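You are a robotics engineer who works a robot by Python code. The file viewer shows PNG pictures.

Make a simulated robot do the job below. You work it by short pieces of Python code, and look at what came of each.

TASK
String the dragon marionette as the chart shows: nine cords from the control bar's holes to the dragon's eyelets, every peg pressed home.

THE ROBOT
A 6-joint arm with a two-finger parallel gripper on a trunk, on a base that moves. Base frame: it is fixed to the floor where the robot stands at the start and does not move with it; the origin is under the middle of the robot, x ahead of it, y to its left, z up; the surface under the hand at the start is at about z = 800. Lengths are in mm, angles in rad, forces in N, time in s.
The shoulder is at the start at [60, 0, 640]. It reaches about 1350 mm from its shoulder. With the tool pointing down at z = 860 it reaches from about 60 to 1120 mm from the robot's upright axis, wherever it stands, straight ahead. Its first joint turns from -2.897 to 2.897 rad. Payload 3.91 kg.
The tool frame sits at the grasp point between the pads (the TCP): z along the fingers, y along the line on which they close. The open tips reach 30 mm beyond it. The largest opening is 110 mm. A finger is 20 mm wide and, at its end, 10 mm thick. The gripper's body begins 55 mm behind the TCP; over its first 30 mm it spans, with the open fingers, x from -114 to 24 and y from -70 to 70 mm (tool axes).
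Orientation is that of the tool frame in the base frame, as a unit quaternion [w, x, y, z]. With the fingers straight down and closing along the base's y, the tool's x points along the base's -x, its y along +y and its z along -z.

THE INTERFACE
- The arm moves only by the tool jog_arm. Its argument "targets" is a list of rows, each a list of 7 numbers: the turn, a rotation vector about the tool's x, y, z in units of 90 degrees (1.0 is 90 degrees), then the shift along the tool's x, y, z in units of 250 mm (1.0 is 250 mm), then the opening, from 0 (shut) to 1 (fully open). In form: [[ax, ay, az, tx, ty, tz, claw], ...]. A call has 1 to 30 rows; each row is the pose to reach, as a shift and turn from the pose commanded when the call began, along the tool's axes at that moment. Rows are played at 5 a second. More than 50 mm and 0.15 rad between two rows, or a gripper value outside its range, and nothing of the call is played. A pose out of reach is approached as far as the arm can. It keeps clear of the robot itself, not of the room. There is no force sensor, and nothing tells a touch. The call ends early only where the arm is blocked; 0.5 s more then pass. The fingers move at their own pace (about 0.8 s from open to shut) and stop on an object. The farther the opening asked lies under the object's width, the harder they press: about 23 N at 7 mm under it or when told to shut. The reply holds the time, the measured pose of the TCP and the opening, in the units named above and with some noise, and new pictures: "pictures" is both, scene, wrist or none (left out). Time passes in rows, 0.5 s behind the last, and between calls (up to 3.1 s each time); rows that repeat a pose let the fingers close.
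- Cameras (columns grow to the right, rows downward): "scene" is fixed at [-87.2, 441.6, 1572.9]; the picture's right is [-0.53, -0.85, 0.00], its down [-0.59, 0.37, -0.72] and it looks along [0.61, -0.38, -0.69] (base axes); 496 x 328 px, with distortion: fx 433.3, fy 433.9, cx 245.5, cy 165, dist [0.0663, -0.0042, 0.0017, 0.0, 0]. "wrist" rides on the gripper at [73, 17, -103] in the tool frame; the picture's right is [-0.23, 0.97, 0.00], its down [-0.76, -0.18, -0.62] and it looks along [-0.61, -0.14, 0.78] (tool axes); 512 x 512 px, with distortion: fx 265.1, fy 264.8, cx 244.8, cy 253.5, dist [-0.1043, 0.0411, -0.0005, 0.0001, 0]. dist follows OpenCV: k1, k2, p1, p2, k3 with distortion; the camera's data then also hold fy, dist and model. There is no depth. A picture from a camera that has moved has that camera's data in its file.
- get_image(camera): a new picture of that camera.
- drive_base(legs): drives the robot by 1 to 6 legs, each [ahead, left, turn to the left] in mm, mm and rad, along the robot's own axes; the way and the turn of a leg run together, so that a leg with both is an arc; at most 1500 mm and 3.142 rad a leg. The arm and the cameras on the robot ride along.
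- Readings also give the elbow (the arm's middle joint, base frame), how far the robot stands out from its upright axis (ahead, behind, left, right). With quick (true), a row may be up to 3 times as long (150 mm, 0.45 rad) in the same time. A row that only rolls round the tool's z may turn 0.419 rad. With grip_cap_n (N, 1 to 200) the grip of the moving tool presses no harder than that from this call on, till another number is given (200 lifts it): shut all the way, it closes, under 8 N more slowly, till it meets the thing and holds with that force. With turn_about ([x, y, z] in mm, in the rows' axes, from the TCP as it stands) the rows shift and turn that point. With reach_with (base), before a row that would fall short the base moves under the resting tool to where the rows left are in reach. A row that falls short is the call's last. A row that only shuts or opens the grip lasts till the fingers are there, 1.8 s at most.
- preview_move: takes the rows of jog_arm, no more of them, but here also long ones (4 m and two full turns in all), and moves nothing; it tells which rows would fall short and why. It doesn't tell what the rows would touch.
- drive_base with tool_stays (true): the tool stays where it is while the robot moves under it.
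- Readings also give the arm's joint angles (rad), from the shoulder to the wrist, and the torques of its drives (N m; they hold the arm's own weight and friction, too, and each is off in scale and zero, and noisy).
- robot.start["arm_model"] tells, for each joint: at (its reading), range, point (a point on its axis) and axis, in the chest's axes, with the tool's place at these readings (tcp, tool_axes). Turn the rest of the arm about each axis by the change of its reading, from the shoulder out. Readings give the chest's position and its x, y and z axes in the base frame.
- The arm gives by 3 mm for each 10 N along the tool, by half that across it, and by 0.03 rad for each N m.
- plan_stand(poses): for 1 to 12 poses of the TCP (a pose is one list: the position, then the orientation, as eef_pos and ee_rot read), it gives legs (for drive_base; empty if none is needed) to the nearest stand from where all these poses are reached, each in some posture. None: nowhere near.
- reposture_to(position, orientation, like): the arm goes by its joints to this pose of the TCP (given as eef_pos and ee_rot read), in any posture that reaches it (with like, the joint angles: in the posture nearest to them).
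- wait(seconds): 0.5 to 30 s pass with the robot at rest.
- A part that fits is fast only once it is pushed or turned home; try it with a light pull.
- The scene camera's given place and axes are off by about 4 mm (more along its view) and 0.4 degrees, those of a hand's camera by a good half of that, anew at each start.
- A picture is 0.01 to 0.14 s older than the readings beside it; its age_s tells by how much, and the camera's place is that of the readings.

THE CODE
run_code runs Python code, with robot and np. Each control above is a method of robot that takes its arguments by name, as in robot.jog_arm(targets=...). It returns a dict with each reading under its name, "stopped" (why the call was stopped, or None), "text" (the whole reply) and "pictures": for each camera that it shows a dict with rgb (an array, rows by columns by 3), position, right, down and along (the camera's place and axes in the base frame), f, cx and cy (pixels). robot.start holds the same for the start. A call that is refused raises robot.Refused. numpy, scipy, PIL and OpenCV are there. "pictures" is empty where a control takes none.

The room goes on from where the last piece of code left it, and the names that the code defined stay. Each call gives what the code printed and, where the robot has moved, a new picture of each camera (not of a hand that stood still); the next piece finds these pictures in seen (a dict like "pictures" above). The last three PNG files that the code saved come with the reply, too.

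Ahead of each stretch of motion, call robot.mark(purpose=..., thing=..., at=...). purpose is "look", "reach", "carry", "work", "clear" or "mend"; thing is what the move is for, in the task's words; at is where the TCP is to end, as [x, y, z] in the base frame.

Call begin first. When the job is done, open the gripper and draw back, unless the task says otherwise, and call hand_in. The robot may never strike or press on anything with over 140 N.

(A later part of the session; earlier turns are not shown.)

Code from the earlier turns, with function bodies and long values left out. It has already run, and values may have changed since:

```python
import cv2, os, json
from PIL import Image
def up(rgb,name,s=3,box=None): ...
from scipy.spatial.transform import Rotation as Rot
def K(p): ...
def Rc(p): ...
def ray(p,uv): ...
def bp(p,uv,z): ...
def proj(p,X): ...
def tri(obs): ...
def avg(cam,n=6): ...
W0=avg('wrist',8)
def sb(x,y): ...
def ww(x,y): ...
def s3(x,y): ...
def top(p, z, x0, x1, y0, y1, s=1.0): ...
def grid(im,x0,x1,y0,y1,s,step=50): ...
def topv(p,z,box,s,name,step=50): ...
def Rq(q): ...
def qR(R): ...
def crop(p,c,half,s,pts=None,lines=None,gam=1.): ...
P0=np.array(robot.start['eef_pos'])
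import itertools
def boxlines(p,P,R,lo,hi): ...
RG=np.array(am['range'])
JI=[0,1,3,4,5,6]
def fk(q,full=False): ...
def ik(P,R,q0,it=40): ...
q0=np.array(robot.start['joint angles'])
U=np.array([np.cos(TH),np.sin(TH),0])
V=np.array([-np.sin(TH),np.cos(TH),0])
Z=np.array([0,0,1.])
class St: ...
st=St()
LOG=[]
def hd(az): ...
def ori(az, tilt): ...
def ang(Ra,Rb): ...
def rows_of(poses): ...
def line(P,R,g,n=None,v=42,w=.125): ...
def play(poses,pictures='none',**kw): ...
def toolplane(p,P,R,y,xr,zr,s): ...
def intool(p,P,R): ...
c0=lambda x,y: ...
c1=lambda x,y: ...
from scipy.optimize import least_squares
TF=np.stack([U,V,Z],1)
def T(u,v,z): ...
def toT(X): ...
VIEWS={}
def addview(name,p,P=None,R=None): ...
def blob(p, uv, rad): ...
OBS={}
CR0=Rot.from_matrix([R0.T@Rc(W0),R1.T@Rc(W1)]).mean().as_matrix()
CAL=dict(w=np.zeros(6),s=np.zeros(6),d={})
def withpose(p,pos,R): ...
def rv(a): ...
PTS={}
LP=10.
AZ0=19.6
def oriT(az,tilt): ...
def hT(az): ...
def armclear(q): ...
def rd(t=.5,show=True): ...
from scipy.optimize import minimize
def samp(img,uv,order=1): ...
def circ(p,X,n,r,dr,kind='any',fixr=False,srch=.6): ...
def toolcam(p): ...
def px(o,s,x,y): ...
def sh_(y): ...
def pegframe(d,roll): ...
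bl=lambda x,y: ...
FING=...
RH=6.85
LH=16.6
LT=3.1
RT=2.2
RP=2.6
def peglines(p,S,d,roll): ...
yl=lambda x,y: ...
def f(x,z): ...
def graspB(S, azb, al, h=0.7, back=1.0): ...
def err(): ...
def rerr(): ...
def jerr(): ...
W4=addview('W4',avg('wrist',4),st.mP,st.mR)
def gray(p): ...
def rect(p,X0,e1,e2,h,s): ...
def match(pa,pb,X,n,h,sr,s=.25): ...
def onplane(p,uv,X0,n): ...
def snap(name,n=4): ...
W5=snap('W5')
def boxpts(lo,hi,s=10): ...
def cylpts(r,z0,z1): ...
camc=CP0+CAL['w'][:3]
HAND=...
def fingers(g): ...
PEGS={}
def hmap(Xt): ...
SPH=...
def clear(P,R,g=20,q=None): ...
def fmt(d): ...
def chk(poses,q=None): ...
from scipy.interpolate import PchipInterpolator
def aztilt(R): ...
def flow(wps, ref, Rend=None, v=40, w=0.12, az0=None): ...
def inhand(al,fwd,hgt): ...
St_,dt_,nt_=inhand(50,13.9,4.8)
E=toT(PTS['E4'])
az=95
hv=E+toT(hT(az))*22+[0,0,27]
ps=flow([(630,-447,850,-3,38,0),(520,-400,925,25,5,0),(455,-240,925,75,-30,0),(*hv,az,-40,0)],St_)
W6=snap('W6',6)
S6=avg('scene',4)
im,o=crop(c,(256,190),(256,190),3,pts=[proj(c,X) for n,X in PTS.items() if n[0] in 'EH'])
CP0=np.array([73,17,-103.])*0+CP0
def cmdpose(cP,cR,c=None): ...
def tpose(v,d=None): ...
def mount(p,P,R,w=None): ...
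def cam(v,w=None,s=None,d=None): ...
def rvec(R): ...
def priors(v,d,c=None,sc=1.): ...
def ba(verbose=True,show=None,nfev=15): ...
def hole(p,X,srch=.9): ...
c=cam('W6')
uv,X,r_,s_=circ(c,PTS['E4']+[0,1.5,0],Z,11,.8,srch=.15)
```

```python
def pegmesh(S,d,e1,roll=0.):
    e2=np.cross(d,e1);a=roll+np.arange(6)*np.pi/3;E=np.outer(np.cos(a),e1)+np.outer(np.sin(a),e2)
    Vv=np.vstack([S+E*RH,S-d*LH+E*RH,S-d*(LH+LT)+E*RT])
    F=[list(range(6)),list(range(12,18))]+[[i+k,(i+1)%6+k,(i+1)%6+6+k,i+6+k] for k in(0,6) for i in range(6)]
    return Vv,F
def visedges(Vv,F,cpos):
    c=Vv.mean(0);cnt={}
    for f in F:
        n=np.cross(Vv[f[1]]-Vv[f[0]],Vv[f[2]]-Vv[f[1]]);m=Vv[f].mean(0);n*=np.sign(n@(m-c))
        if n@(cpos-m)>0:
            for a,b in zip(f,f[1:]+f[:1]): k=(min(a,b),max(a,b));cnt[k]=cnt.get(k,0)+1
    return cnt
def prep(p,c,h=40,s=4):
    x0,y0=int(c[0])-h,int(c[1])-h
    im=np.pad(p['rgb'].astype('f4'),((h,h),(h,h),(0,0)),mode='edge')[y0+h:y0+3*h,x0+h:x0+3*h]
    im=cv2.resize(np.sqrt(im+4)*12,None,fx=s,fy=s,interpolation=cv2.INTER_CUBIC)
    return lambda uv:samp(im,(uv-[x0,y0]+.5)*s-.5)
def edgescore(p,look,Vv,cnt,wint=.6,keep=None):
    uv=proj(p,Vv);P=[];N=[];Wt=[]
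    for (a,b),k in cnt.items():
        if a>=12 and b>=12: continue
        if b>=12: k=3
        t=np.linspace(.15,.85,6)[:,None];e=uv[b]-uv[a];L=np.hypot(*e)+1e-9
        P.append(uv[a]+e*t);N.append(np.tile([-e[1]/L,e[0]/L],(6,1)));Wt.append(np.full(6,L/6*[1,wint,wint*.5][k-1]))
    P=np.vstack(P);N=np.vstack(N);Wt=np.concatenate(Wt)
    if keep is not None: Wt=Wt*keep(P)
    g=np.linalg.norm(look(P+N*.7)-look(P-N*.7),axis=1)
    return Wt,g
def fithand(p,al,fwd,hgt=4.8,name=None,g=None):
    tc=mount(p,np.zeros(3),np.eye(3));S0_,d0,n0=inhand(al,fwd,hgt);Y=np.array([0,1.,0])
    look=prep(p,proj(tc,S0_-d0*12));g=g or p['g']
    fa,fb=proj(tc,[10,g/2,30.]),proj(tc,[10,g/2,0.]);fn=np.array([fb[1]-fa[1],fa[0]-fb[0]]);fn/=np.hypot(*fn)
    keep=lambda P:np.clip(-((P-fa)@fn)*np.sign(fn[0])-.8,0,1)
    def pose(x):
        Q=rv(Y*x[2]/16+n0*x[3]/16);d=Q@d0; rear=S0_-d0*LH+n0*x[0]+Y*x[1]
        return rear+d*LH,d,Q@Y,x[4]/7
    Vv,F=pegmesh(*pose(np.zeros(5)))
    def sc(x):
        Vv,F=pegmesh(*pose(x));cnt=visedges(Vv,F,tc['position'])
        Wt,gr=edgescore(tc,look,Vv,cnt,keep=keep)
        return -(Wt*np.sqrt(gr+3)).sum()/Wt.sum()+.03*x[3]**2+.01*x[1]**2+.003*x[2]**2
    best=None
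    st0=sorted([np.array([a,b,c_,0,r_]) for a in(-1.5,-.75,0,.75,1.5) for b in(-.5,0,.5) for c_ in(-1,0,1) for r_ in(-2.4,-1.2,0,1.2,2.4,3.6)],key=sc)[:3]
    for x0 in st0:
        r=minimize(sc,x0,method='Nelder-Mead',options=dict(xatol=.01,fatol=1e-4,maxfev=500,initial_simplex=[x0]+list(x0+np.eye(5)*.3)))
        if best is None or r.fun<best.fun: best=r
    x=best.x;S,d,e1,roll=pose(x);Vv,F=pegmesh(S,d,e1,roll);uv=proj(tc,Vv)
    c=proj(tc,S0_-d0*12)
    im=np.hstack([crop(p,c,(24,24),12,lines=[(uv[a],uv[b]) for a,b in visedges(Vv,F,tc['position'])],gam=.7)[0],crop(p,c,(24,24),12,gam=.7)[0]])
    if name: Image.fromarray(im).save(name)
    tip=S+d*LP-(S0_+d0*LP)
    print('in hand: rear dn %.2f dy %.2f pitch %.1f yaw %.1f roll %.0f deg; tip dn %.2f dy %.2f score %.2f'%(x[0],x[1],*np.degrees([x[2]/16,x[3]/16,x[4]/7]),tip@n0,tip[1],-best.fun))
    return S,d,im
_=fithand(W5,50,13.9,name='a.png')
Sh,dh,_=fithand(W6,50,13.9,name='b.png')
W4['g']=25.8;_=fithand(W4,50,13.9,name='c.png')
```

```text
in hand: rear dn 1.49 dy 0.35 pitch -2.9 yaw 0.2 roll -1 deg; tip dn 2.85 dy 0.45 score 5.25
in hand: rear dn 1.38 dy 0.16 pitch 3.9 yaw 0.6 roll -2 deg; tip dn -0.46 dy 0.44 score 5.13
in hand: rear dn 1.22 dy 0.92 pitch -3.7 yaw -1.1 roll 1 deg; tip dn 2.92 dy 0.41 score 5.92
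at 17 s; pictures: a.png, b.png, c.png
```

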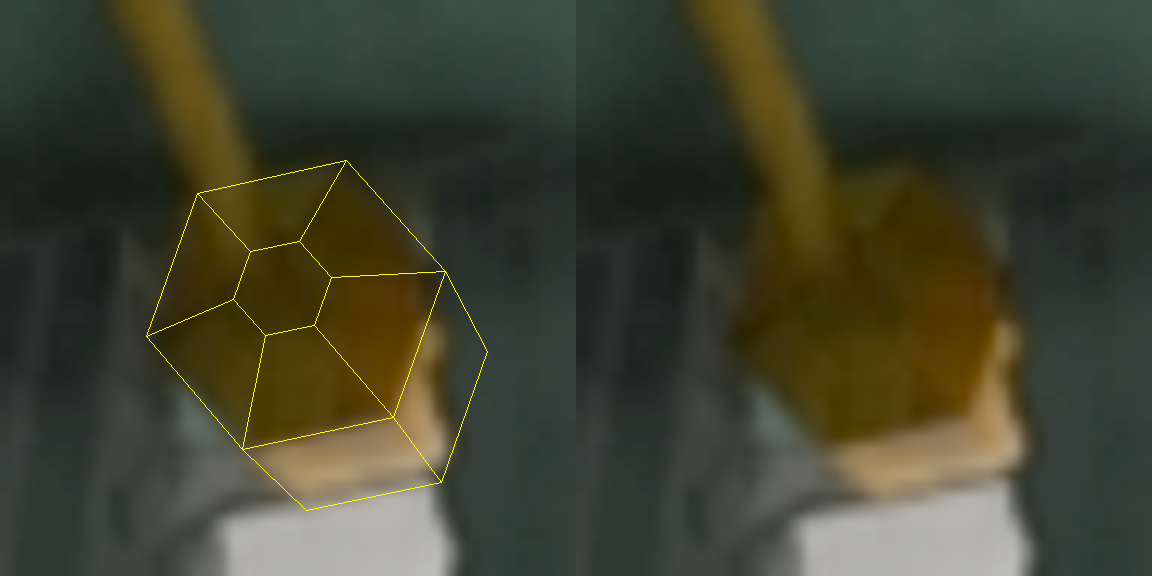

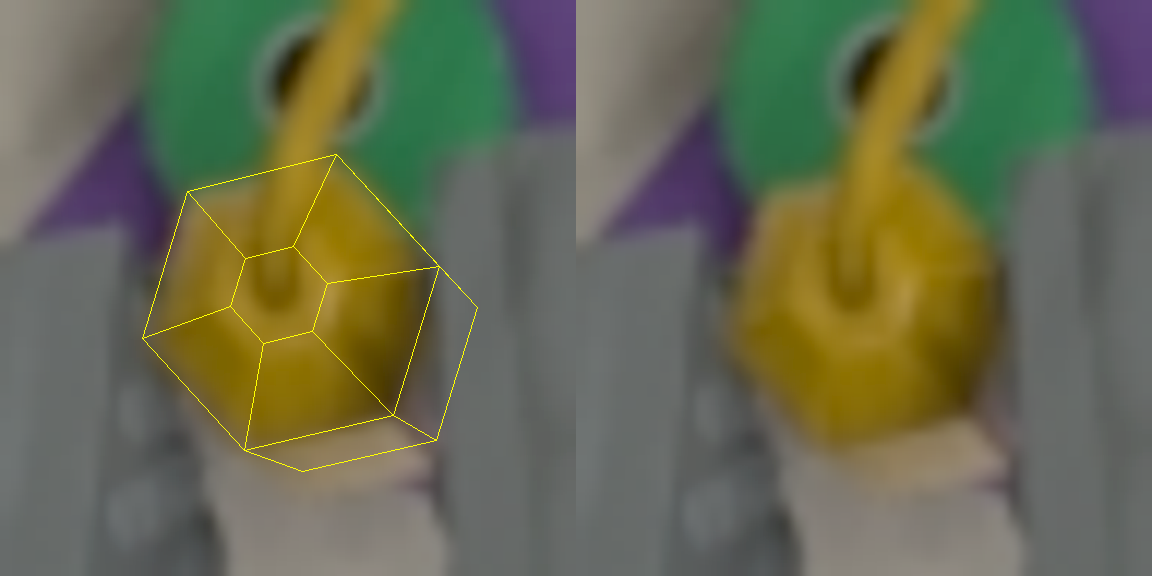

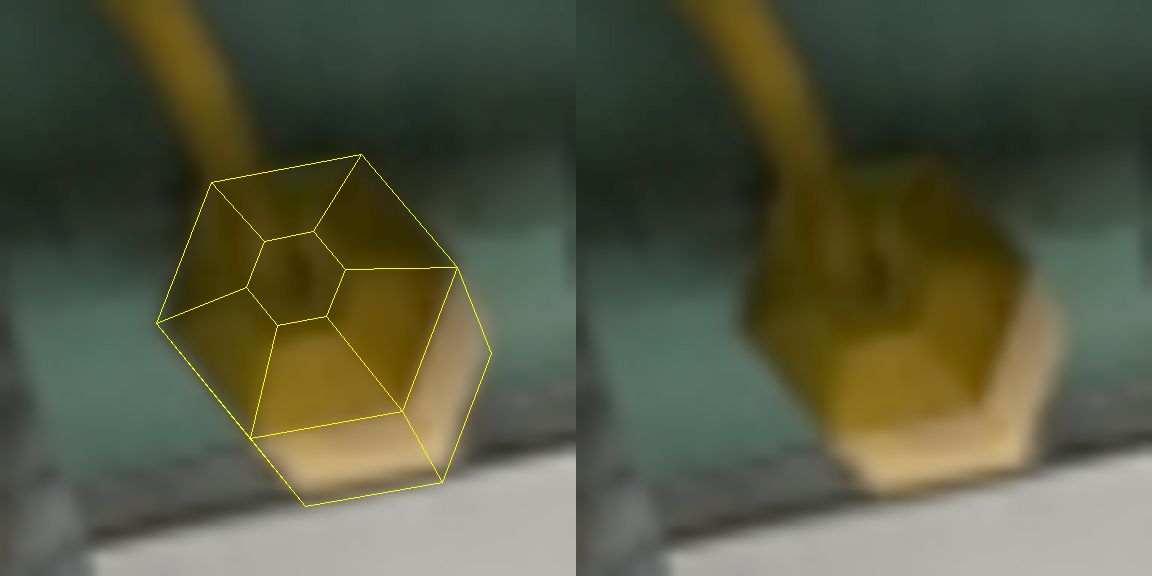

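```python
RH=6.5;LH=16.;LT=3.;RT=2.3
def fithand(p,al,fwd,hgt=5.5,name=None,g=None,pitch=0.,yaw=0.,wide=1.):
    tc=mount(p,np.zeros(3),np.eye(3));S0_,d0,n0=inhand(al,fwd,hgt);Y=np.array([0,1.,0])
    look=prep(p,proj(tc,S0_-d0*12));g=g or p['g']
    fa,fb=proj(tc,[10,g/2,30.]),proj(tc,[10,g/2,0.]);fn=np.array([fb[1]-fa[1],fa[0]-fb[0]]);fn/=np.hypot(*fn)
    keep=lambda P:np.clip(-((P-fa)@fn)*np.sign(fn[0])-.8,0,1)
    Q=rv(Y*np.radians(pitch)+n0*np.radians(yaw));d=Q@d0
    def pose(x):
        rear=S0_-d0*LH+n0*x[0]+Y*x[1]
        return rear+d*LH,d,Q@Y,x[2]/7
    def sc(x):
        Vv,F=pegmesh(*pose(x));cnt=visedges(Vv,F,tc['position'])
        Wt,gr=edgescore(tc,look,Vv,{k:v for k,v in cnt.items() if k[0]>=6},keep=keep,wint=.8)
        return -(Wt*np.sqrt(gr+3)).sum()/Wt.sum()+.05*x[1]**2
    best=None
    st0=sorted([np.array([a*wide,b,r_]) for a in np.arange(-2,2.1,.5) for b in(-.5,0,.5) for r_ in(-2.4,-1.2,0,1.2,2.4,3.6)],key=sc)[:3]
    for x0 in st0:
        r=minimize(sc,x0,method='Nelder-Mead',options=dict(xatol=.01,fatol=1e-4,maxfev=300,initial_simplex=[x0]+list(x0+np.eye(3)*.3)))
        if best is None or r.fun<best.fun: best=r
    x=best.x;S,d,e1,roll=pose(x);Vv,F=pegmesh(S,d,e1,roll);uv=proj(tc,Vv)
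    c=proj(tc,S0_-d0*12)
    im=np.hstack([crop(p,c,(22,22),11,lines=[(uv[a],uv[b]) for a,b in visedges(Vv,F,tc['position'])],gam=.7)[0],crop(p,c,(22,22),11,gam=.7)[0]])
    if name: Image.fromarray(im).save(name)
    print('in hand: height %.2f dy %.2f roll %.0f deg; score %.2f'%(hgt+x[0],x[1],np.degrees(x[2]/7),-best.fun))
    return S,d,im
ims=[fithand(p,50,13.9)[2] for p in(W4,W5)]
Sh,dh,im=fithand(W6,50,13.9);Image.fromarray(np.vstack(ims+[im])).save('a.png')
def aim(v,Sh,dh,X,gap):
    # command that puts the shoulder 'gap' above X with the peg upright, from the true pose of view v
    P,R=tpose(v);p=VIEWS[v];dw=R@dh;ax=np.cross(dw,-Z);Q=rv(ax/max(np.linalg.norm(ax),1e-9)*np.arccos(np.clip(-dw[2],-1,1)))
    Pt=X+Z*gap-Q@R@Sh
    return p['cP']+(Pt-P),Q@p['cR']
Pt,Rt=aim('W6',Sh,dh,PTS['E4'],13.)
print(Pt-st.P,np.degrees(ang(Rt,st.R)))
```

```text
in hand: height 6.18 dy 0.84 roll -1 deg; score 5.16
in hand: height 6.47 dy 0.04 roll -3 deg; score 4.97
in hand: height 6.16 dy -0.00 roll -3 deg; score 4.98
[ 10.29 -19.43 -16.87] 0.22698294933985402
at 17 s; pictures: a.png
```

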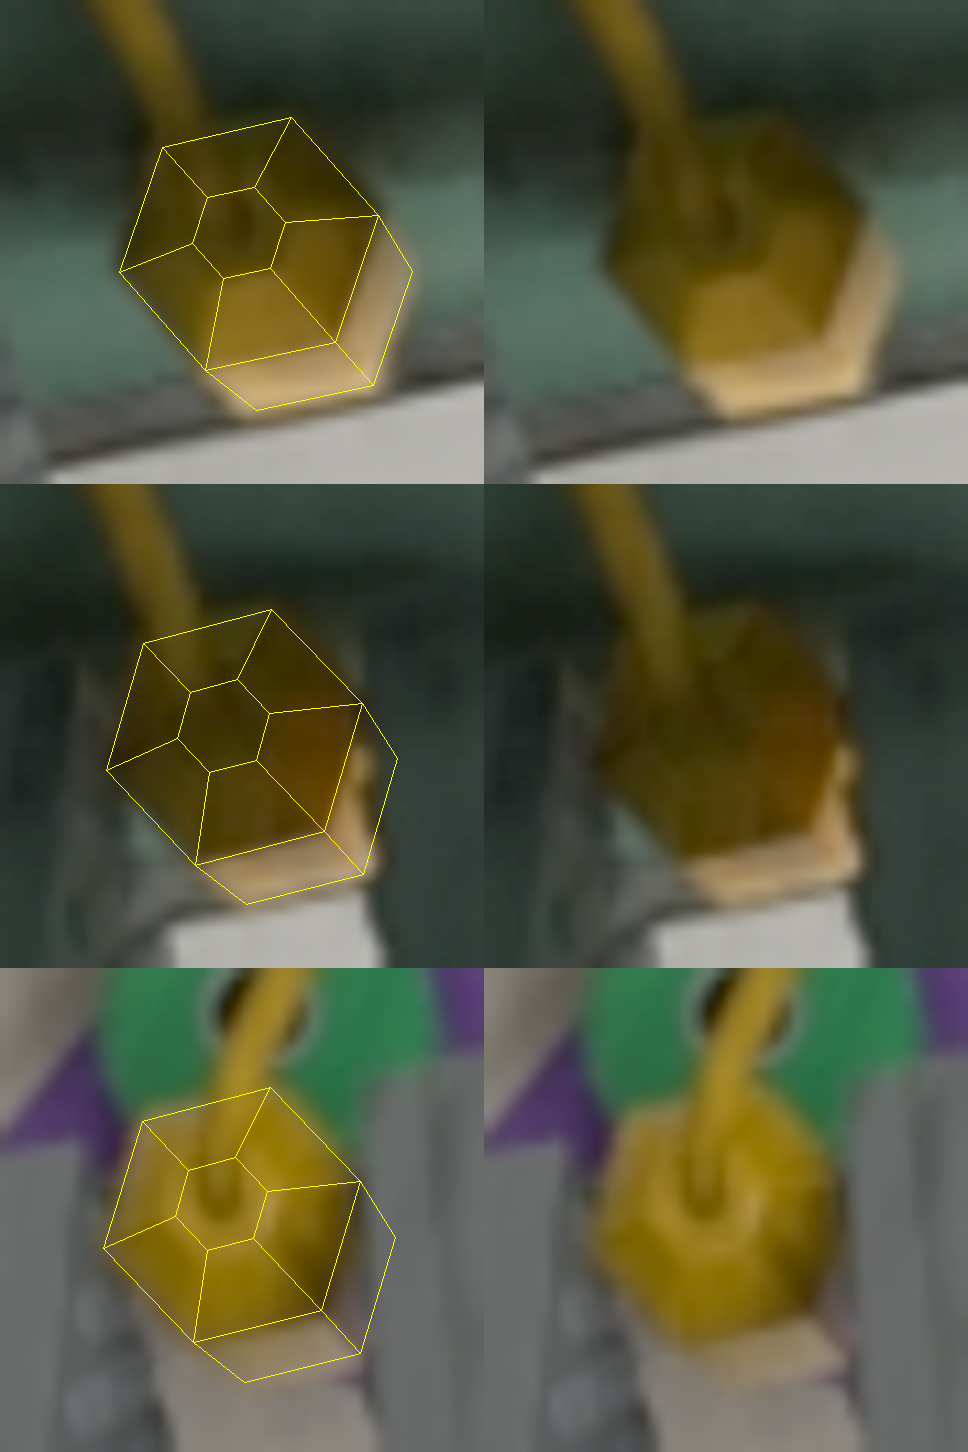

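```python
DONE=set()
def handmask(p):
    tc=mount(p,np.zeros(3),np.eye(3));m=np.zeros((512,512),np.uint8);g=p['g']
    for s in(1,-1):
        for lo,hi in[([-10,g/2,-5],[10,g/2+10,30]),([-11,g/2,-50],[11,g/2+16,3])]:
            cs=np.array(list(itertools.product(*zip(lo,hi))))*[1,s,1]
            cv2.fillConvexPoly(m,cv2.convexHull(proj(tc,cs).astype(np.int32)),1)
    cv2.fillPoly(m,[np.array([[0,400],[15,392],[54,329],[440,270],[493,335],[512,365],[512,512],[0,512]])],1)
    if g<16: cv2.circle(m,(243,211),15,1,-1)
    return cv2.dilate(m,np.ones((9,9),np.uint8))
def locate(v,ref=None,n=4,verbose=True,extra=None):
    p=VIEWS[v] if v in VIEWS else snap(v,n)
    if ref is not None and v not in CAL['t']:
        Pr,Rr=tpose(ref);q=VIEWS[ref]
        P=Pr+p['cP']-q['cP'];R=p['cR']@q['cR'].T@Rr; CAL['t'][v]=np.r_[P-p['P'],rvec(R@p['R'].T)]
    c=cam(v);m=handmask(p);ob={}
    for nme,X in PTS.items():
        if nme[0] not in 'EH' or nme in DONE: continue
        Xc=(X-c['position'])@Rc(c)
        if Xc[2]<30 or np.hypot(*Xc[:2])/Xc[2]>1.5: continue
        uv=proj(c,X)
        if uv.min()<6 or uv.max()>505 or m[int(uv[1]),int(uv[0])]: continue
        if (c['position'][2]-X[2])/np.linalg.norm(Xc)<.35: continue
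        uv,Xf,r_,s_=hole(c,X,1.0 if ref is None else .6)
        if abs(r_-2.82)<.22 and s_>18: ob[nme]=uv
    ob.update(extra or {})
    P,R=tpose(v);d0=np.r_[P-p['P'],rvec(R@p['R'].T)]
    def f(d,ns): return np.r_[((proj(cam(v,d=d),np.array([PTS[k] for k in ns]))-[ob[k] for k in ns])/.15).ravel() if ns else [],priors(v,d)]
    ns=list(ob)
    while True:
        r=least_squares(f,d0,args=(ns,),loss='soft_l1',x_scale=[1,1,1,.005,.005,.005]);e=r.fun[:2*len(ns)].reshape(-1,2)*.15
        if len(ns) and np.abs(e).max()>.55: ns.pop(np.abs(e).max(1).argmax())
        else: break
    CAL['t'][v]=r.x
    for k in ns: OBS[(v,k)]=ob[k]
    P,R=tpose(v);cP,cR=cmdpose(p['cP'],p['cR'])
    if verbose: print(v,ns,'rms %.2f'%(np.sqrt((e**2).mean()) if ns else 0),'true-cmd',P-cP,np.degrees(rvec(R@cR.T)))
    return P,R
def off(v,Sh,dh,X):
    P,R=tpose(v);S=P+R@Sh;tip=S+R@dh*LP; az=aztilt(R)[0]
    print('tip-hole: along hand %.2f, across %.2f; shoulder gap %.2f; lean %.2f deg'%((tip-X)@hT(az),(tip-X)@hT(az+90),(S-X)[2],np.degrees(np.arccos(-(R@dh)[2]))))
    return tip-X
ps=line(Pt,Rt,0,n=3);ps[0]=(ps[0][0]+Z*1,)+ps[0][1:];ps[1]=(ps[1][0]+Z*2,)+ps[1][1:]
r=play(ps)
locate('W7','W6');o=off('W7',Sh,dh,PTS['E4'])
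c=cam('W7');Image.fromarray(crop(c,(243,205),(40,40),10,pts=[proj(c,PTS['E4']+11*hd(a)) for a in range(0,360,20)],gam=.7)[0]).save('a.png')
print(r['joint torques'])
```

```text
t 18.2 cmd [464.5   32.94 879.4 ] err [-0.1   1.36  1.6 ] rot err deg [-0.   -0.09 -0.19] open 12.8
W7 ['E5', 'E7', 'E9', 'H4', 'H5', 'H6', 'H7', 'H8', 'H9', 'E8', 'E3'] rms 0.06 true-cmd [-0.    1.53  1.32] [ 0.01 -0.06 -0.26]
tip-hole: along hand 1.78, across -1.20; shoulder gap 12.60; lean 0.18 deg
[-1.05, -6.06, -1.28, -18.84, -0.89, 0.38, -0.3]
at 18 s; pictures: scene, wrist, a.png
```

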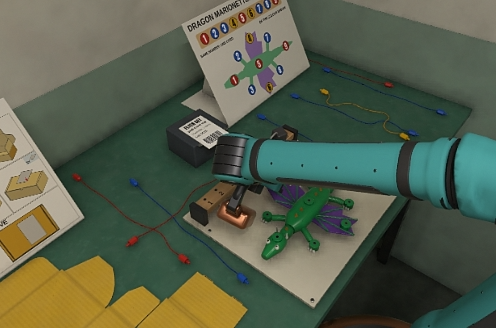

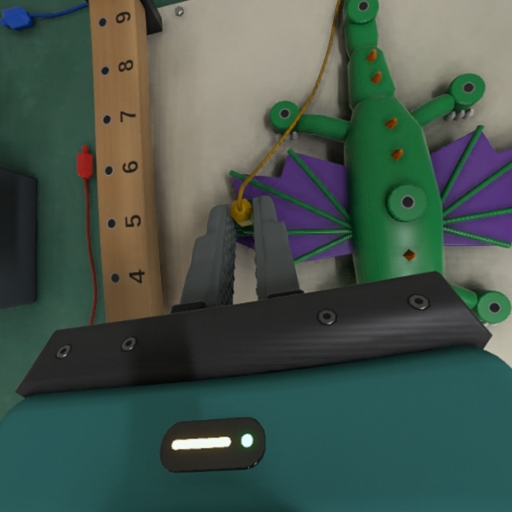

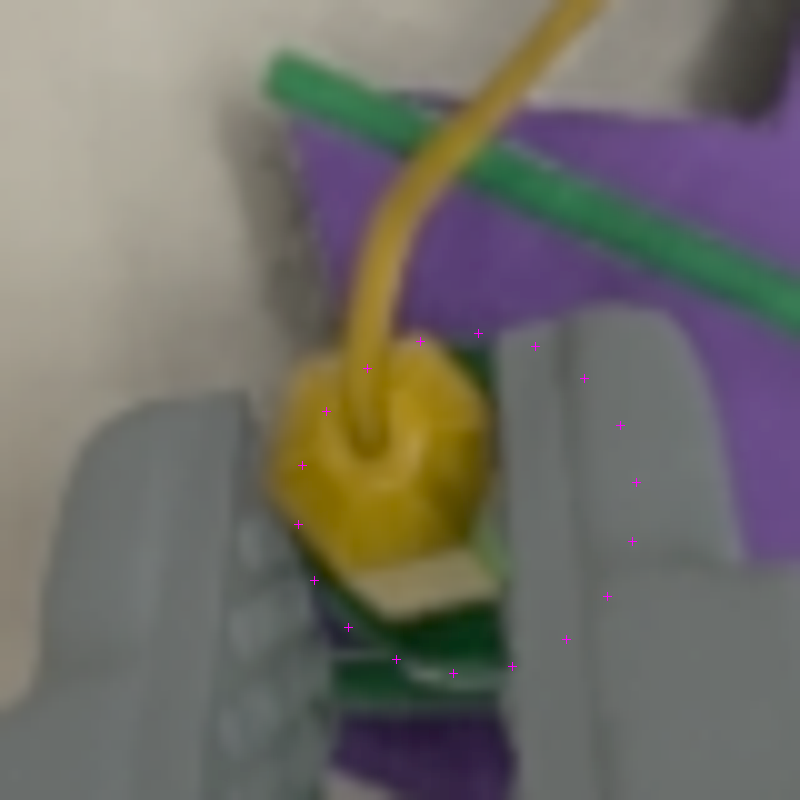

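```python
def jview(v):
    p=VIEWS[v];q=p.get('q',st.q);P,R=tpose(v);cP,cR=cmdpose(p['cP'],p['cR'])
    qt=ik(P,R,q)[0];qc=ik(cP,cR,q)[0];return qt,qc,q
VIEWS['W0']['q']=q0;VIEWS['W1']['q']=np.array(LOG[0][3]['joint angles']);VIEWS['W2']['q']=np.array(LOG[1][3]['joint angles'])
for v in['W0','W1','W2','W6','W7']:
    qt,qc,q=jview(v);print(v,'true-cmd',(qt-qc)[JI]*1000,'read-cmd',(q-qc)[JI]*1000,'read-true',(q-qt)[JI]*1000)
print('last dq',(jview('W7')[1]-jview('W6')[1])[JI]*1000)
qa=ik(st.P,st.R,st.q)[0]
print('lateral',(ik(st.P-o*[1,1,0],st.R,st.q)[0]-qa)[JI]*1000,'down 10',(ik(st.P-Z*10,st.R,st.q)[0]-qa)[JI]*1000)
def jacT(q,X):
    p,r,pts,axs=fk(q,True);return np.stack([np.cross(axs[i],X-pts[i]) for i in JI],1)
print(jacT(st.q,PTS['E4'])/1000)
```

```text
W0 true-cmd [-1.69  0.12  0.64  0.81 -0.73  1.07] read-cmd [-6.2  -3.75  1.77 -0.56  0.83  5.99] read-true [-4.51 -3.87  1.13 -1.36  1.56  4.92]
W1 true-cmd [ 1.47  0.17  3.38 -0.35 -6.25 -3.16] read-cmd [ 0.03 -4.21  1.57  0.57 -2.78 -0.83] read-true [-1.45 -4.38 -1.82  0.92  3.47  2.33]
W2 true-cmd [-2.22 -1.19 -0.1  -5.78 -3.2   5.6 ] read-cmd [ -3.1   -8.88   1.05 -11.66  -1.67  13.78] read-true [-0.88 -7.69  1.14 -5.88  1.53  8.18]
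W6 true-cmd [ 2.32 -1.02 -3.21  3.69  4.16 -2.49] read-cmd [-2.45 -5.57 -1.74  4.81  7.23 -0.4 ] read-true [-4.77 -4.55  1.48  1.12  3.07  2.09]
W7 true-cmd [-3.82  1.15 -3.29  1.43  6.08  5.12] read-cmd [-9.61 -1.93 -4.    1.69 10.5   6.3 ] read-true [-5.8  -3.07 -0.71  0.26  4.42  1.18]
last dq [ 56.16  12.36  24.26 -21.88 -62.27 -11.71]
lateral [ 4.7  -2.23  1.64 -0.72 -2.49 -3.75] down 10 [ -0.01   6.97  14.24  -5.21 -15.45  15.46]
[[ 0.01  0.18 -0.35 -0.13 -0.2   0.01]
 [-0.41  0.08 -0.15  0.14 -0.15  0.  ]
 [ 0.   -0.38 -0.52 -0.14  0.04 -0.  ]]
at 18 s; pictures: none, as the robot has not moved
```

```python
dl=-o*[1,1,0]+hT(95)*.2-Z*1.5
r=play(line(st.P+dl,st.R,0,n=2))
locate('W8','W7');o=off('W8',Sh,dh,PTS['E4'])
qt,qc,q=jview('W8');print((qt-qc)[JI]*1000,(q-qc)[JI]*1000,r['joint torques'])
Sh2,dh2,im=fithand(VIEWS['W8'],50,13.9,name='b.png')
c=cam('W8');Image.fromarray(crop(c,(243,205),(40,40),10,pts=[proj(c,PTS['E4']+10.7*hd(a)) for a in range(0,360,20)],gam=.7)[0]).save('a.png')
```

```text
t 18.9 cmd [464.06  31.   877.9 ] err [-0.46  2.9   3.2 ] rot err deg [ 0.12 -0.17 -0.24] open 12.8
W8 ['E5', 'E7', 'E9', 'H4', 'H5', 'H6', 'H7', 'H8', 'H9', 'E8', 'E3'] rms 0.06 true-cmd [-0.06  2.16  1.48] [ 0.02 -0.21 -0.17]
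tip-hole: along hand 0.77, across -0.34; shoulder gap 11.28; lean 0.31 deg
[-5.78  0.37 -2.82  0.16  4.96  7.31] [-10.87  -4.71  -1.8    0.06  10.05   9.42] [0.77, -6.02, -1.33, -16.99, -0.44, 1.22, -0.32]
in hand: height 6.19 dy 0.06 roll -1 deg; score 5.08
at 19 s; pictures: scene, wrist, b.png, a.png
```

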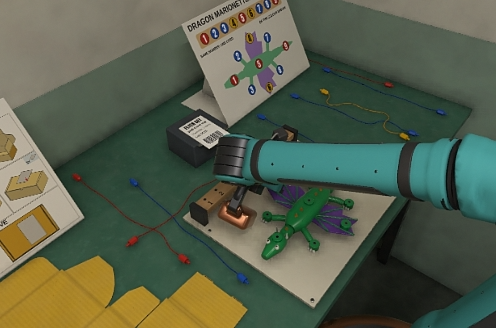

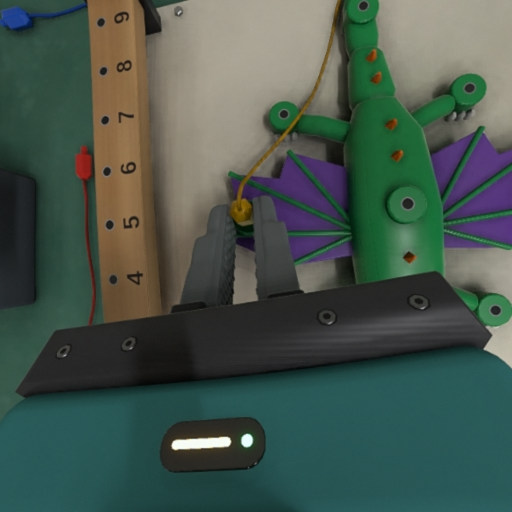

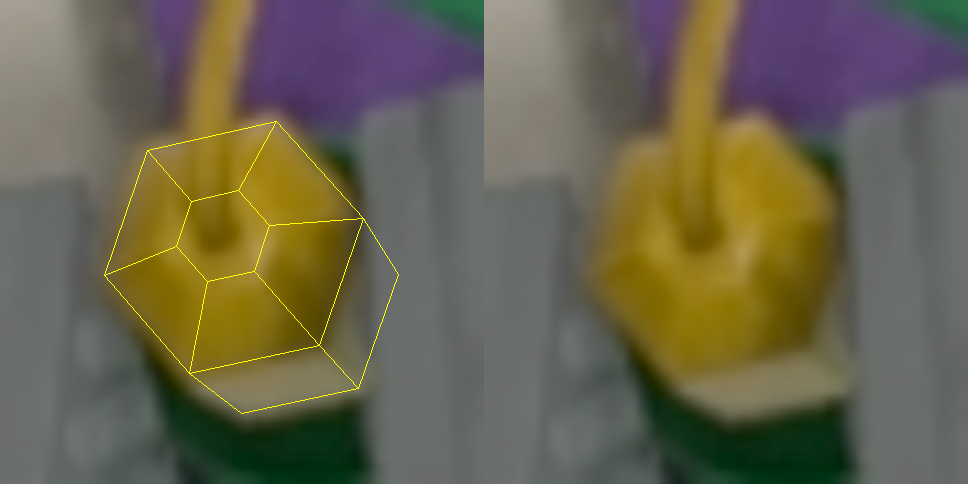

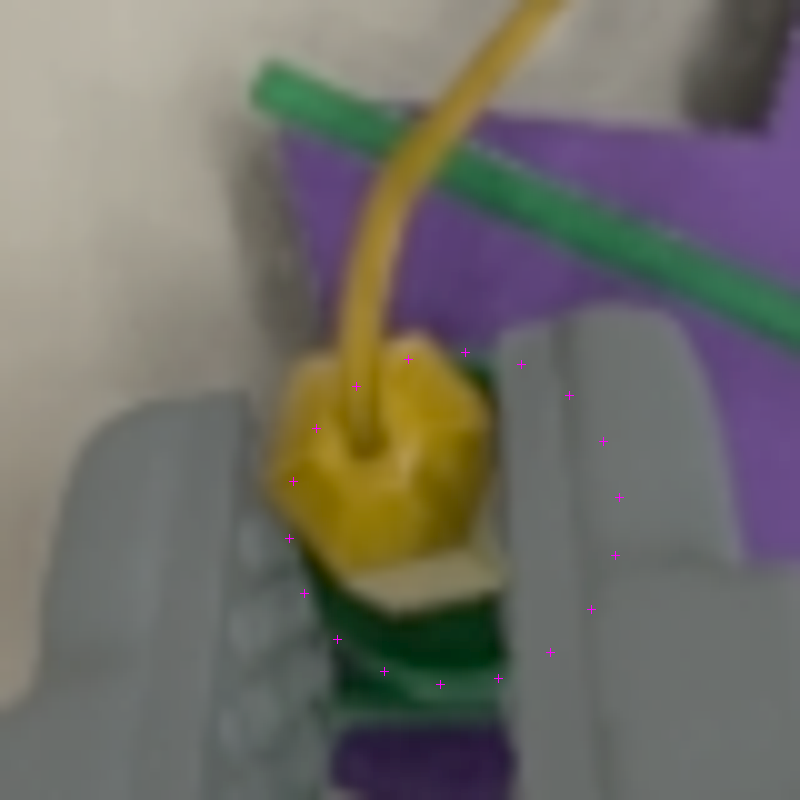

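```python
robot.mark(purpose='work',thing='press the yellow peg into eyelet 4',at=(st.P-Z*13).tolist())
dl=-o*[1,1,0]+hT(95)*.1
r=play([(st.P+dl-Z*1.,st.R,0),(st.P+dl-Z*3.3,st.R,0),(st.P+dl-Z*5.5,st.R,0)])
locate('W9','W8');o=off('W9',Sh,dh,PTS['E4'])
qt,qc,q=jview('W9');print((qt-qc)[JI]*1000,(q-qc)[JI]*1000,r['joint torques'])
Sh2,dh2,im=fithand(VIEWS['W9'],50,13.9,name='b.png')
```

```text
t 19.7 cmd [464.02  30.25 872.4 ] err [-1.82  0.65  3.6 ] rot err deg [-0.09 -0.55  0.06] open 12.8
W9 ['E5', 'E7', 'H4', 'H5', 'H6', 'H7', 'H8', 'H9', 'E8', 'E3'] rms 0.06 true-cmd [-0.89  2.36  3.3 ] [-0.08 -0.6  -0.07]
tip-hole: along hand 0.45, across 0.43; shoulder gap 7.69; lean 0.71 deg
[-8.83 -3.93 -2.08 -4.31  5.61 10.96] [-13.6   -7.89  -2.11  -3.8    8.48  12.3 ] [-0.12, -3.68, -1.21, -12.41, 0.42, 1.56, -0.31]
in hand: height 6.03 dy 0.09 roll -0 deg; score 5.08
at 20 s; pictures: scene, wrist, b.png
```

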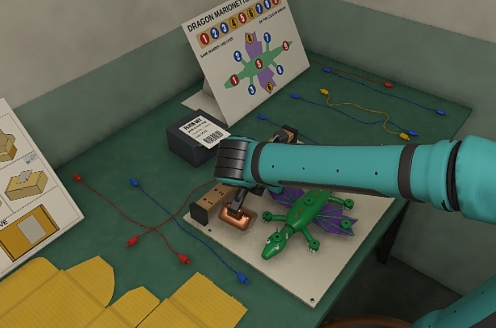

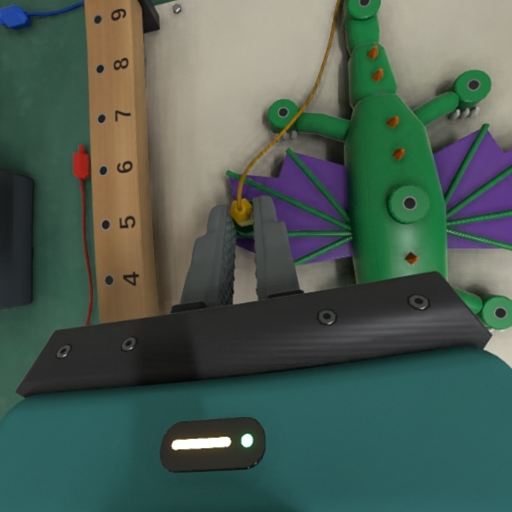

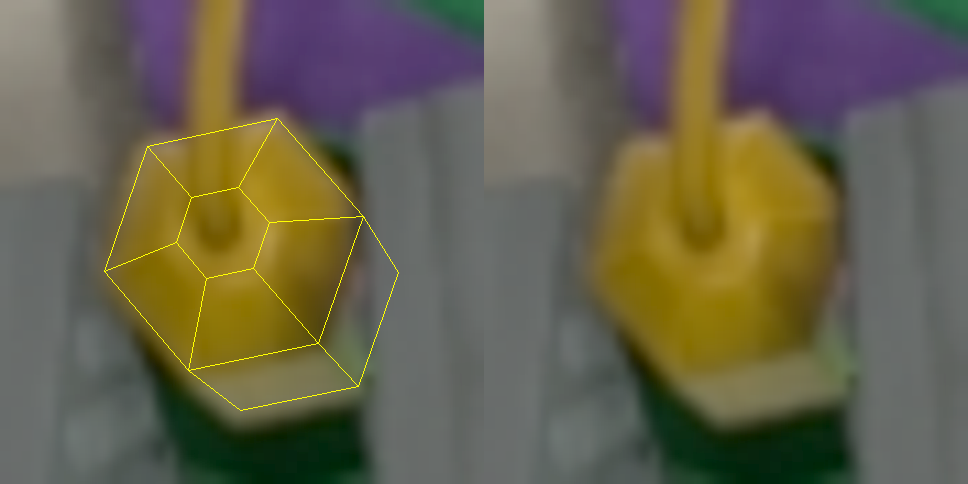

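```python
ba(show=['W6','W7','W8','W9'])
def peglines(p,S,d,roll=0.,lp=None):
    lp=lp or LP
    e1=np.cross(Z,d);e1/=np.linalg.norm(e1);Vv,F=pegmesh(S,d,e1,roll);uv=proj(p,Vv)
    L=[(uv[a],uv[b]) for a,b in visedges(Vv,F,p['position'])]
    s=np.cross(d,p['position']-S);s/=np.linalg.norm(s)
    pp=proj(p,np.array([S+s*RP,S+s*RP+d*(lp-1.5),S+d*lp+s,S+d*lp-s,S-s*RP+d*(lp-1.5),S-s*RP]))
    return L+list(zip(pp,pp[1:]))
def fitpeg(vs,S,az,z=None,freez=False,rng=3,arng=12):
    cs=[cam(v) for v in vs];looks=[prep(c,proj(c,S-hd(az)*8),h=48) for c in cs]
    def pose(x):
        d=hd(az+x[2]*6);C=S-hd(az)*8+hd(az)*x[0]+hd(az+90)*x[1]+Z*(x[3] if freez else 0);return C+d*8,d,hd(az+x[2]*6+90)
    def sc(x):
        Vv,F=pegmesh(*pose(x));t=0
        for c,lk in zip(cs,looks):
            Wt,gr=edgescore(c,lk,Vv,visedges(Vv,F,c['position']),wint=.25);t-=(Wt*np.sqrt(gr+3)).sum()/Wt.sum()
        return t
    gs=sorted([np.array([a,b,c_,0.]) for a in np.linspace(-rng,rng,5) for b in np.linspace(-rng,rng,5) for c_ in np.linspace(-arng,arng,3)/6],key=sc)[:2]
    best=min([minimize(sc,x0,method='Nelder-Mead',options=dict(xatol=.02,fatol=1e-3,maxfev=250,initial_simplex=[x0]+list(x0+np.eye(4)*.6))) for x0 in gs],key=lambda r:r.fun)
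    S2,d,_=pose(best.x);return S2,az+best.x[2]*6
Sr,azr=fitpeg(['W6','W9','W1','W0'],T(593,-222,806.5),AZ0-90,freez=True);print(toT(Sr),azr-AZ0)
ims=[]
for v in['W6','W9','W1']:
    c=cam(v);ims.append(np.vstack([crop(c,proj(c,Sr-hd(azr)*4),(24,24),11,lines=peglines(c,Sr,hd(azr)),gam=.7)[0],crop(c,proj(c,Sr-hd(azr)*4),(24,24),11,gam=.7)[0]]))
Image.fromarray(np.hstack(ims)).save('a.png')
c=cam('W6');Image.fromarray(np.hstack([np.clip(cv2.resize(rect(c,PTS[n],U,V,13,.1),None,fx=2,fy=2)*1.5,0,255).astype(np.uint8) for n in['E5','E4','H5']])).save('b.png')
```

```text
wrist [1.84 0.99 1.5 ] [-0.05  0.18 -0.05] scene [-2.25  2.56 -2.5 ] [ 0.03 -0.32 -0.06] cmd [-0.08 -0.1   1.83] [ 0.08  0.03 -0.05]
W6 13 rms 0.05 worst H8 0.10 true-read [ 0.49 -0.24 -0.68] true-cmd [-0.28 -1.77  0.74] [ 0.07  0.12 -0.16]
W7 11 rms 0.04 worst H6 0.08 true-read [-0.17 -0.58  0.47] true-cmd [-0.    0.41  0.29] [-0.04 -0.04 -0.16]
W8 11 rms 0.03 worst H7 0.10 true-read [ 0.14 -1.48 -0.96] true-cmd [-0.05  1.04  0.46] [-0.02 -0.19 -0.07]
W9 10 rms 0.04 worst H9 0.08 true-read [0.66 0.96 0.45] true-cmd [-0.88  1.22  2.27] [-0.12 -0.58  0.03]
E2 [419.92 -72.5  821.73] [0.54 0.56 1.1 ]
E3 [296.16 -71.89 821.03] [0.64 0.58 0.92]
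E4 [ 449.51 -146.64  838.4 ] [0.51 0.5  1.14]
E5 [ 357.78 -142.09  851.19] [0.51 0.54 0.92]
E7 [ 419.31 -220.56  820.99] [0.51 0.69 1.18]
E8 [ 295.36 -219.82  820.95] [0.58 0.75 1.  ]
E9 [ 356.76 -288.7   824.38] [0.53 0.87 1.04]
H1 [543.18  -3.21 847.39] [0.58 0.59 0.77]
H5 [ 542.45 -151.02  847.38] [0.53 0.45 0.76]
H9 [ 541.72 -298.75  847.37] [0.62 0.48 0.76]
[ 594.36 -224.21  804.9 ] -92.4442387342072
at 20 s; pictures: a.png, b.png
```

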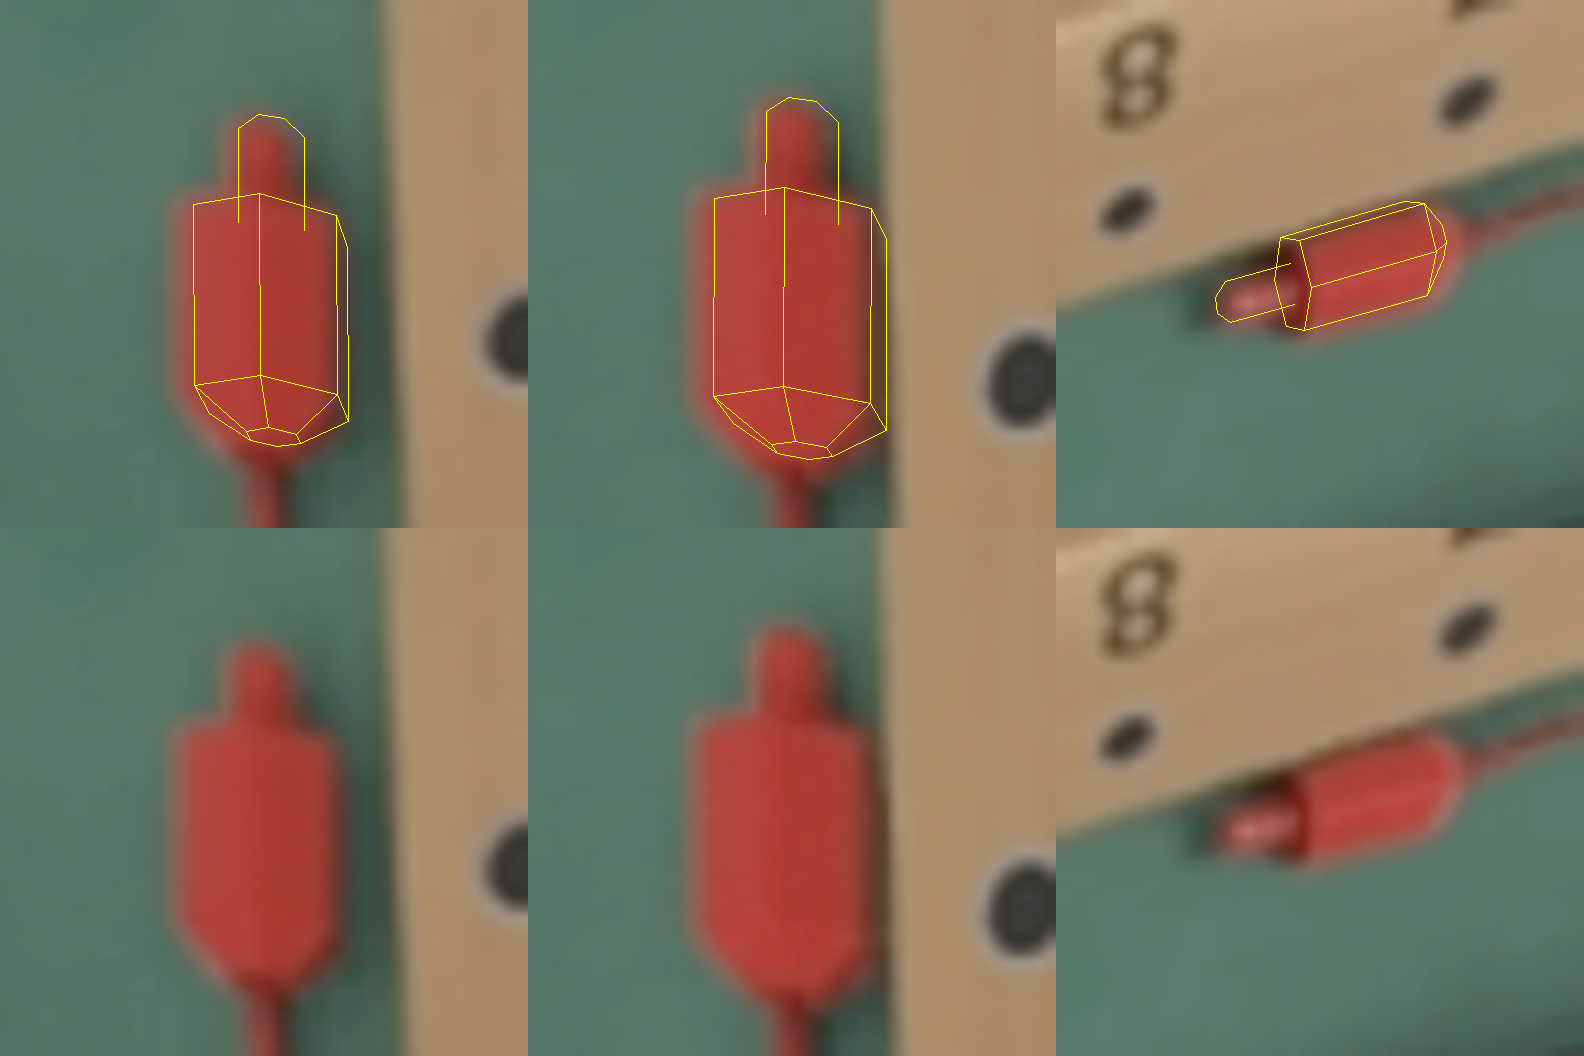

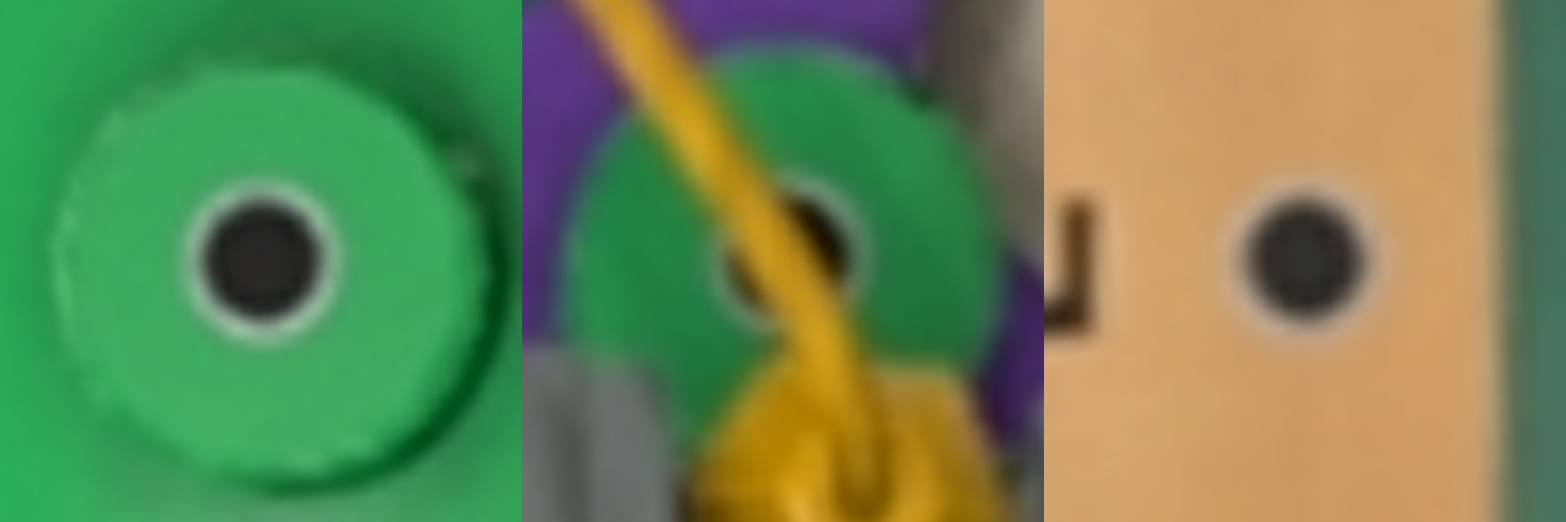

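```python
r=play(line(st.P-Z*3.5,st.R,0,n=2))
locate('W10','W9');o=off('W10',Sh,dh,PTS['E4'])
qt,qc,q=jview('W10');print((qt-qc)[JI]*1000,(q-qc)[JI]*1000,r['joint torques'])
Sh2,dh2,im=fithand(VIEWS['W10'],50,13.9,name='b.png')
```

```text
t 20.5 cmd [464.02  30.25 868.9 ] err [-0.32  3.25  3.6 ] rot err deg [ 0.15 -0.45 -0.04] open 12.8
W10 ['E5', 'E7', 'H4', 'H5', 'H6', 'H7', 'H8', 'H9', 'E8', 'E3'] rms 0.03 true-cmd [-0.74  0.77  1.76] [ 0.05 -0.51  0.06]
tip-hole: along hand 0.10, across 0.53; shoulder gap 3.68; lean 0.66 deg
[-3.82 -4.45  0.63 -3.56 -0.93  6.28] [-7.69 -8.52  0.87 -1.34  4.43  6.62] [1.56, -3.64, -1.47, -13.15, 0.12, 1.66, -0.3]
in hand: height 5.97 dy 0.06 roll 0 deg; score 5.10
at 21 s; pictures: scene, wrist, b.png
```

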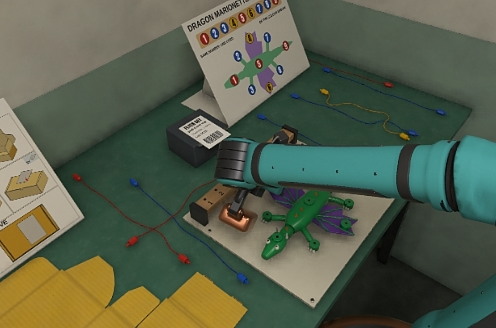

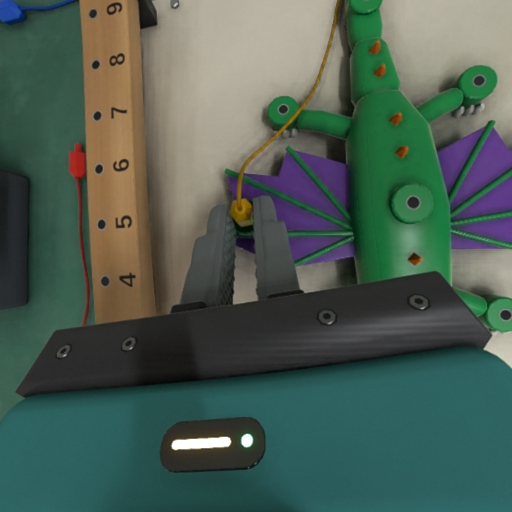

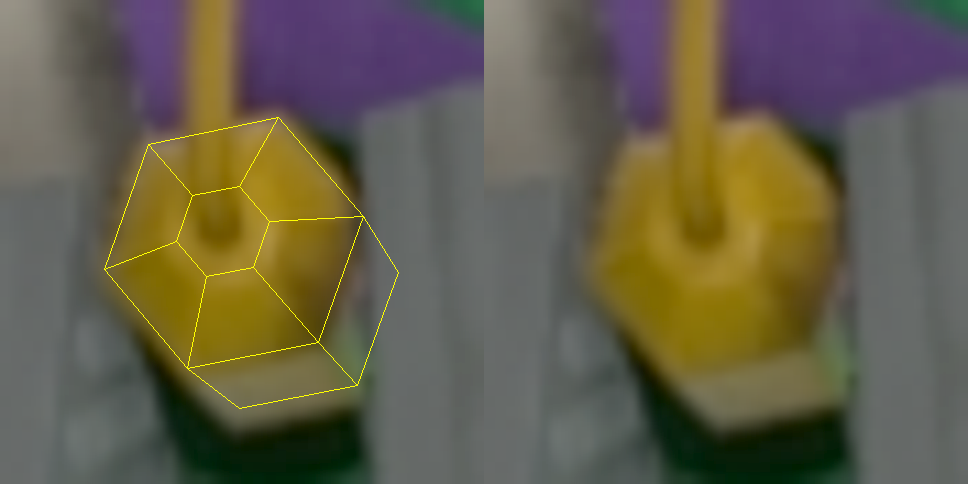

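```python
r=play(line(st.P-Z*6.7,st.R,0,n=3))
locate('W11','W10');o=off('W11',Sh,dh,PTS['E4'])
qt,qc,q=jview('W11');print((qt-qc)[JI]*1000,(q-qc)[JI]*1000,r['joint torques'])
Sh2,dh2,im=fithand(VIEWS['W11'],50,13.9,name='b.png')
```

```text
t 21.5 cmd [464.02  30.25 862.2 ] err [-0.72  1.85  7.4 ] rot err deg [-0.61 -0.69 -0.01] open 12.5
W11 ['H4', 'E8'] rms 0.03 true-cmd [2.23 2.24 2.38] [-0.46 -0.73 -0.07]
tip-hole: along hand -0.17, across -2.73; shoulder gap -2.20; lean 1.02 deg
[ -8.14   2.83  -3.47 -12.8    3.93  16.51] [-12.6   -8.41  -5.55  -8.66  16.76   8.07] [-0.34, 0.22, -1.2, -7.53, 1.8, 0.54, -0.2]
in hand: height 5.41 dy -0.22 roll 1 deg; score 4.97
at 21 s; pictures: scene, wrist, b.png
```

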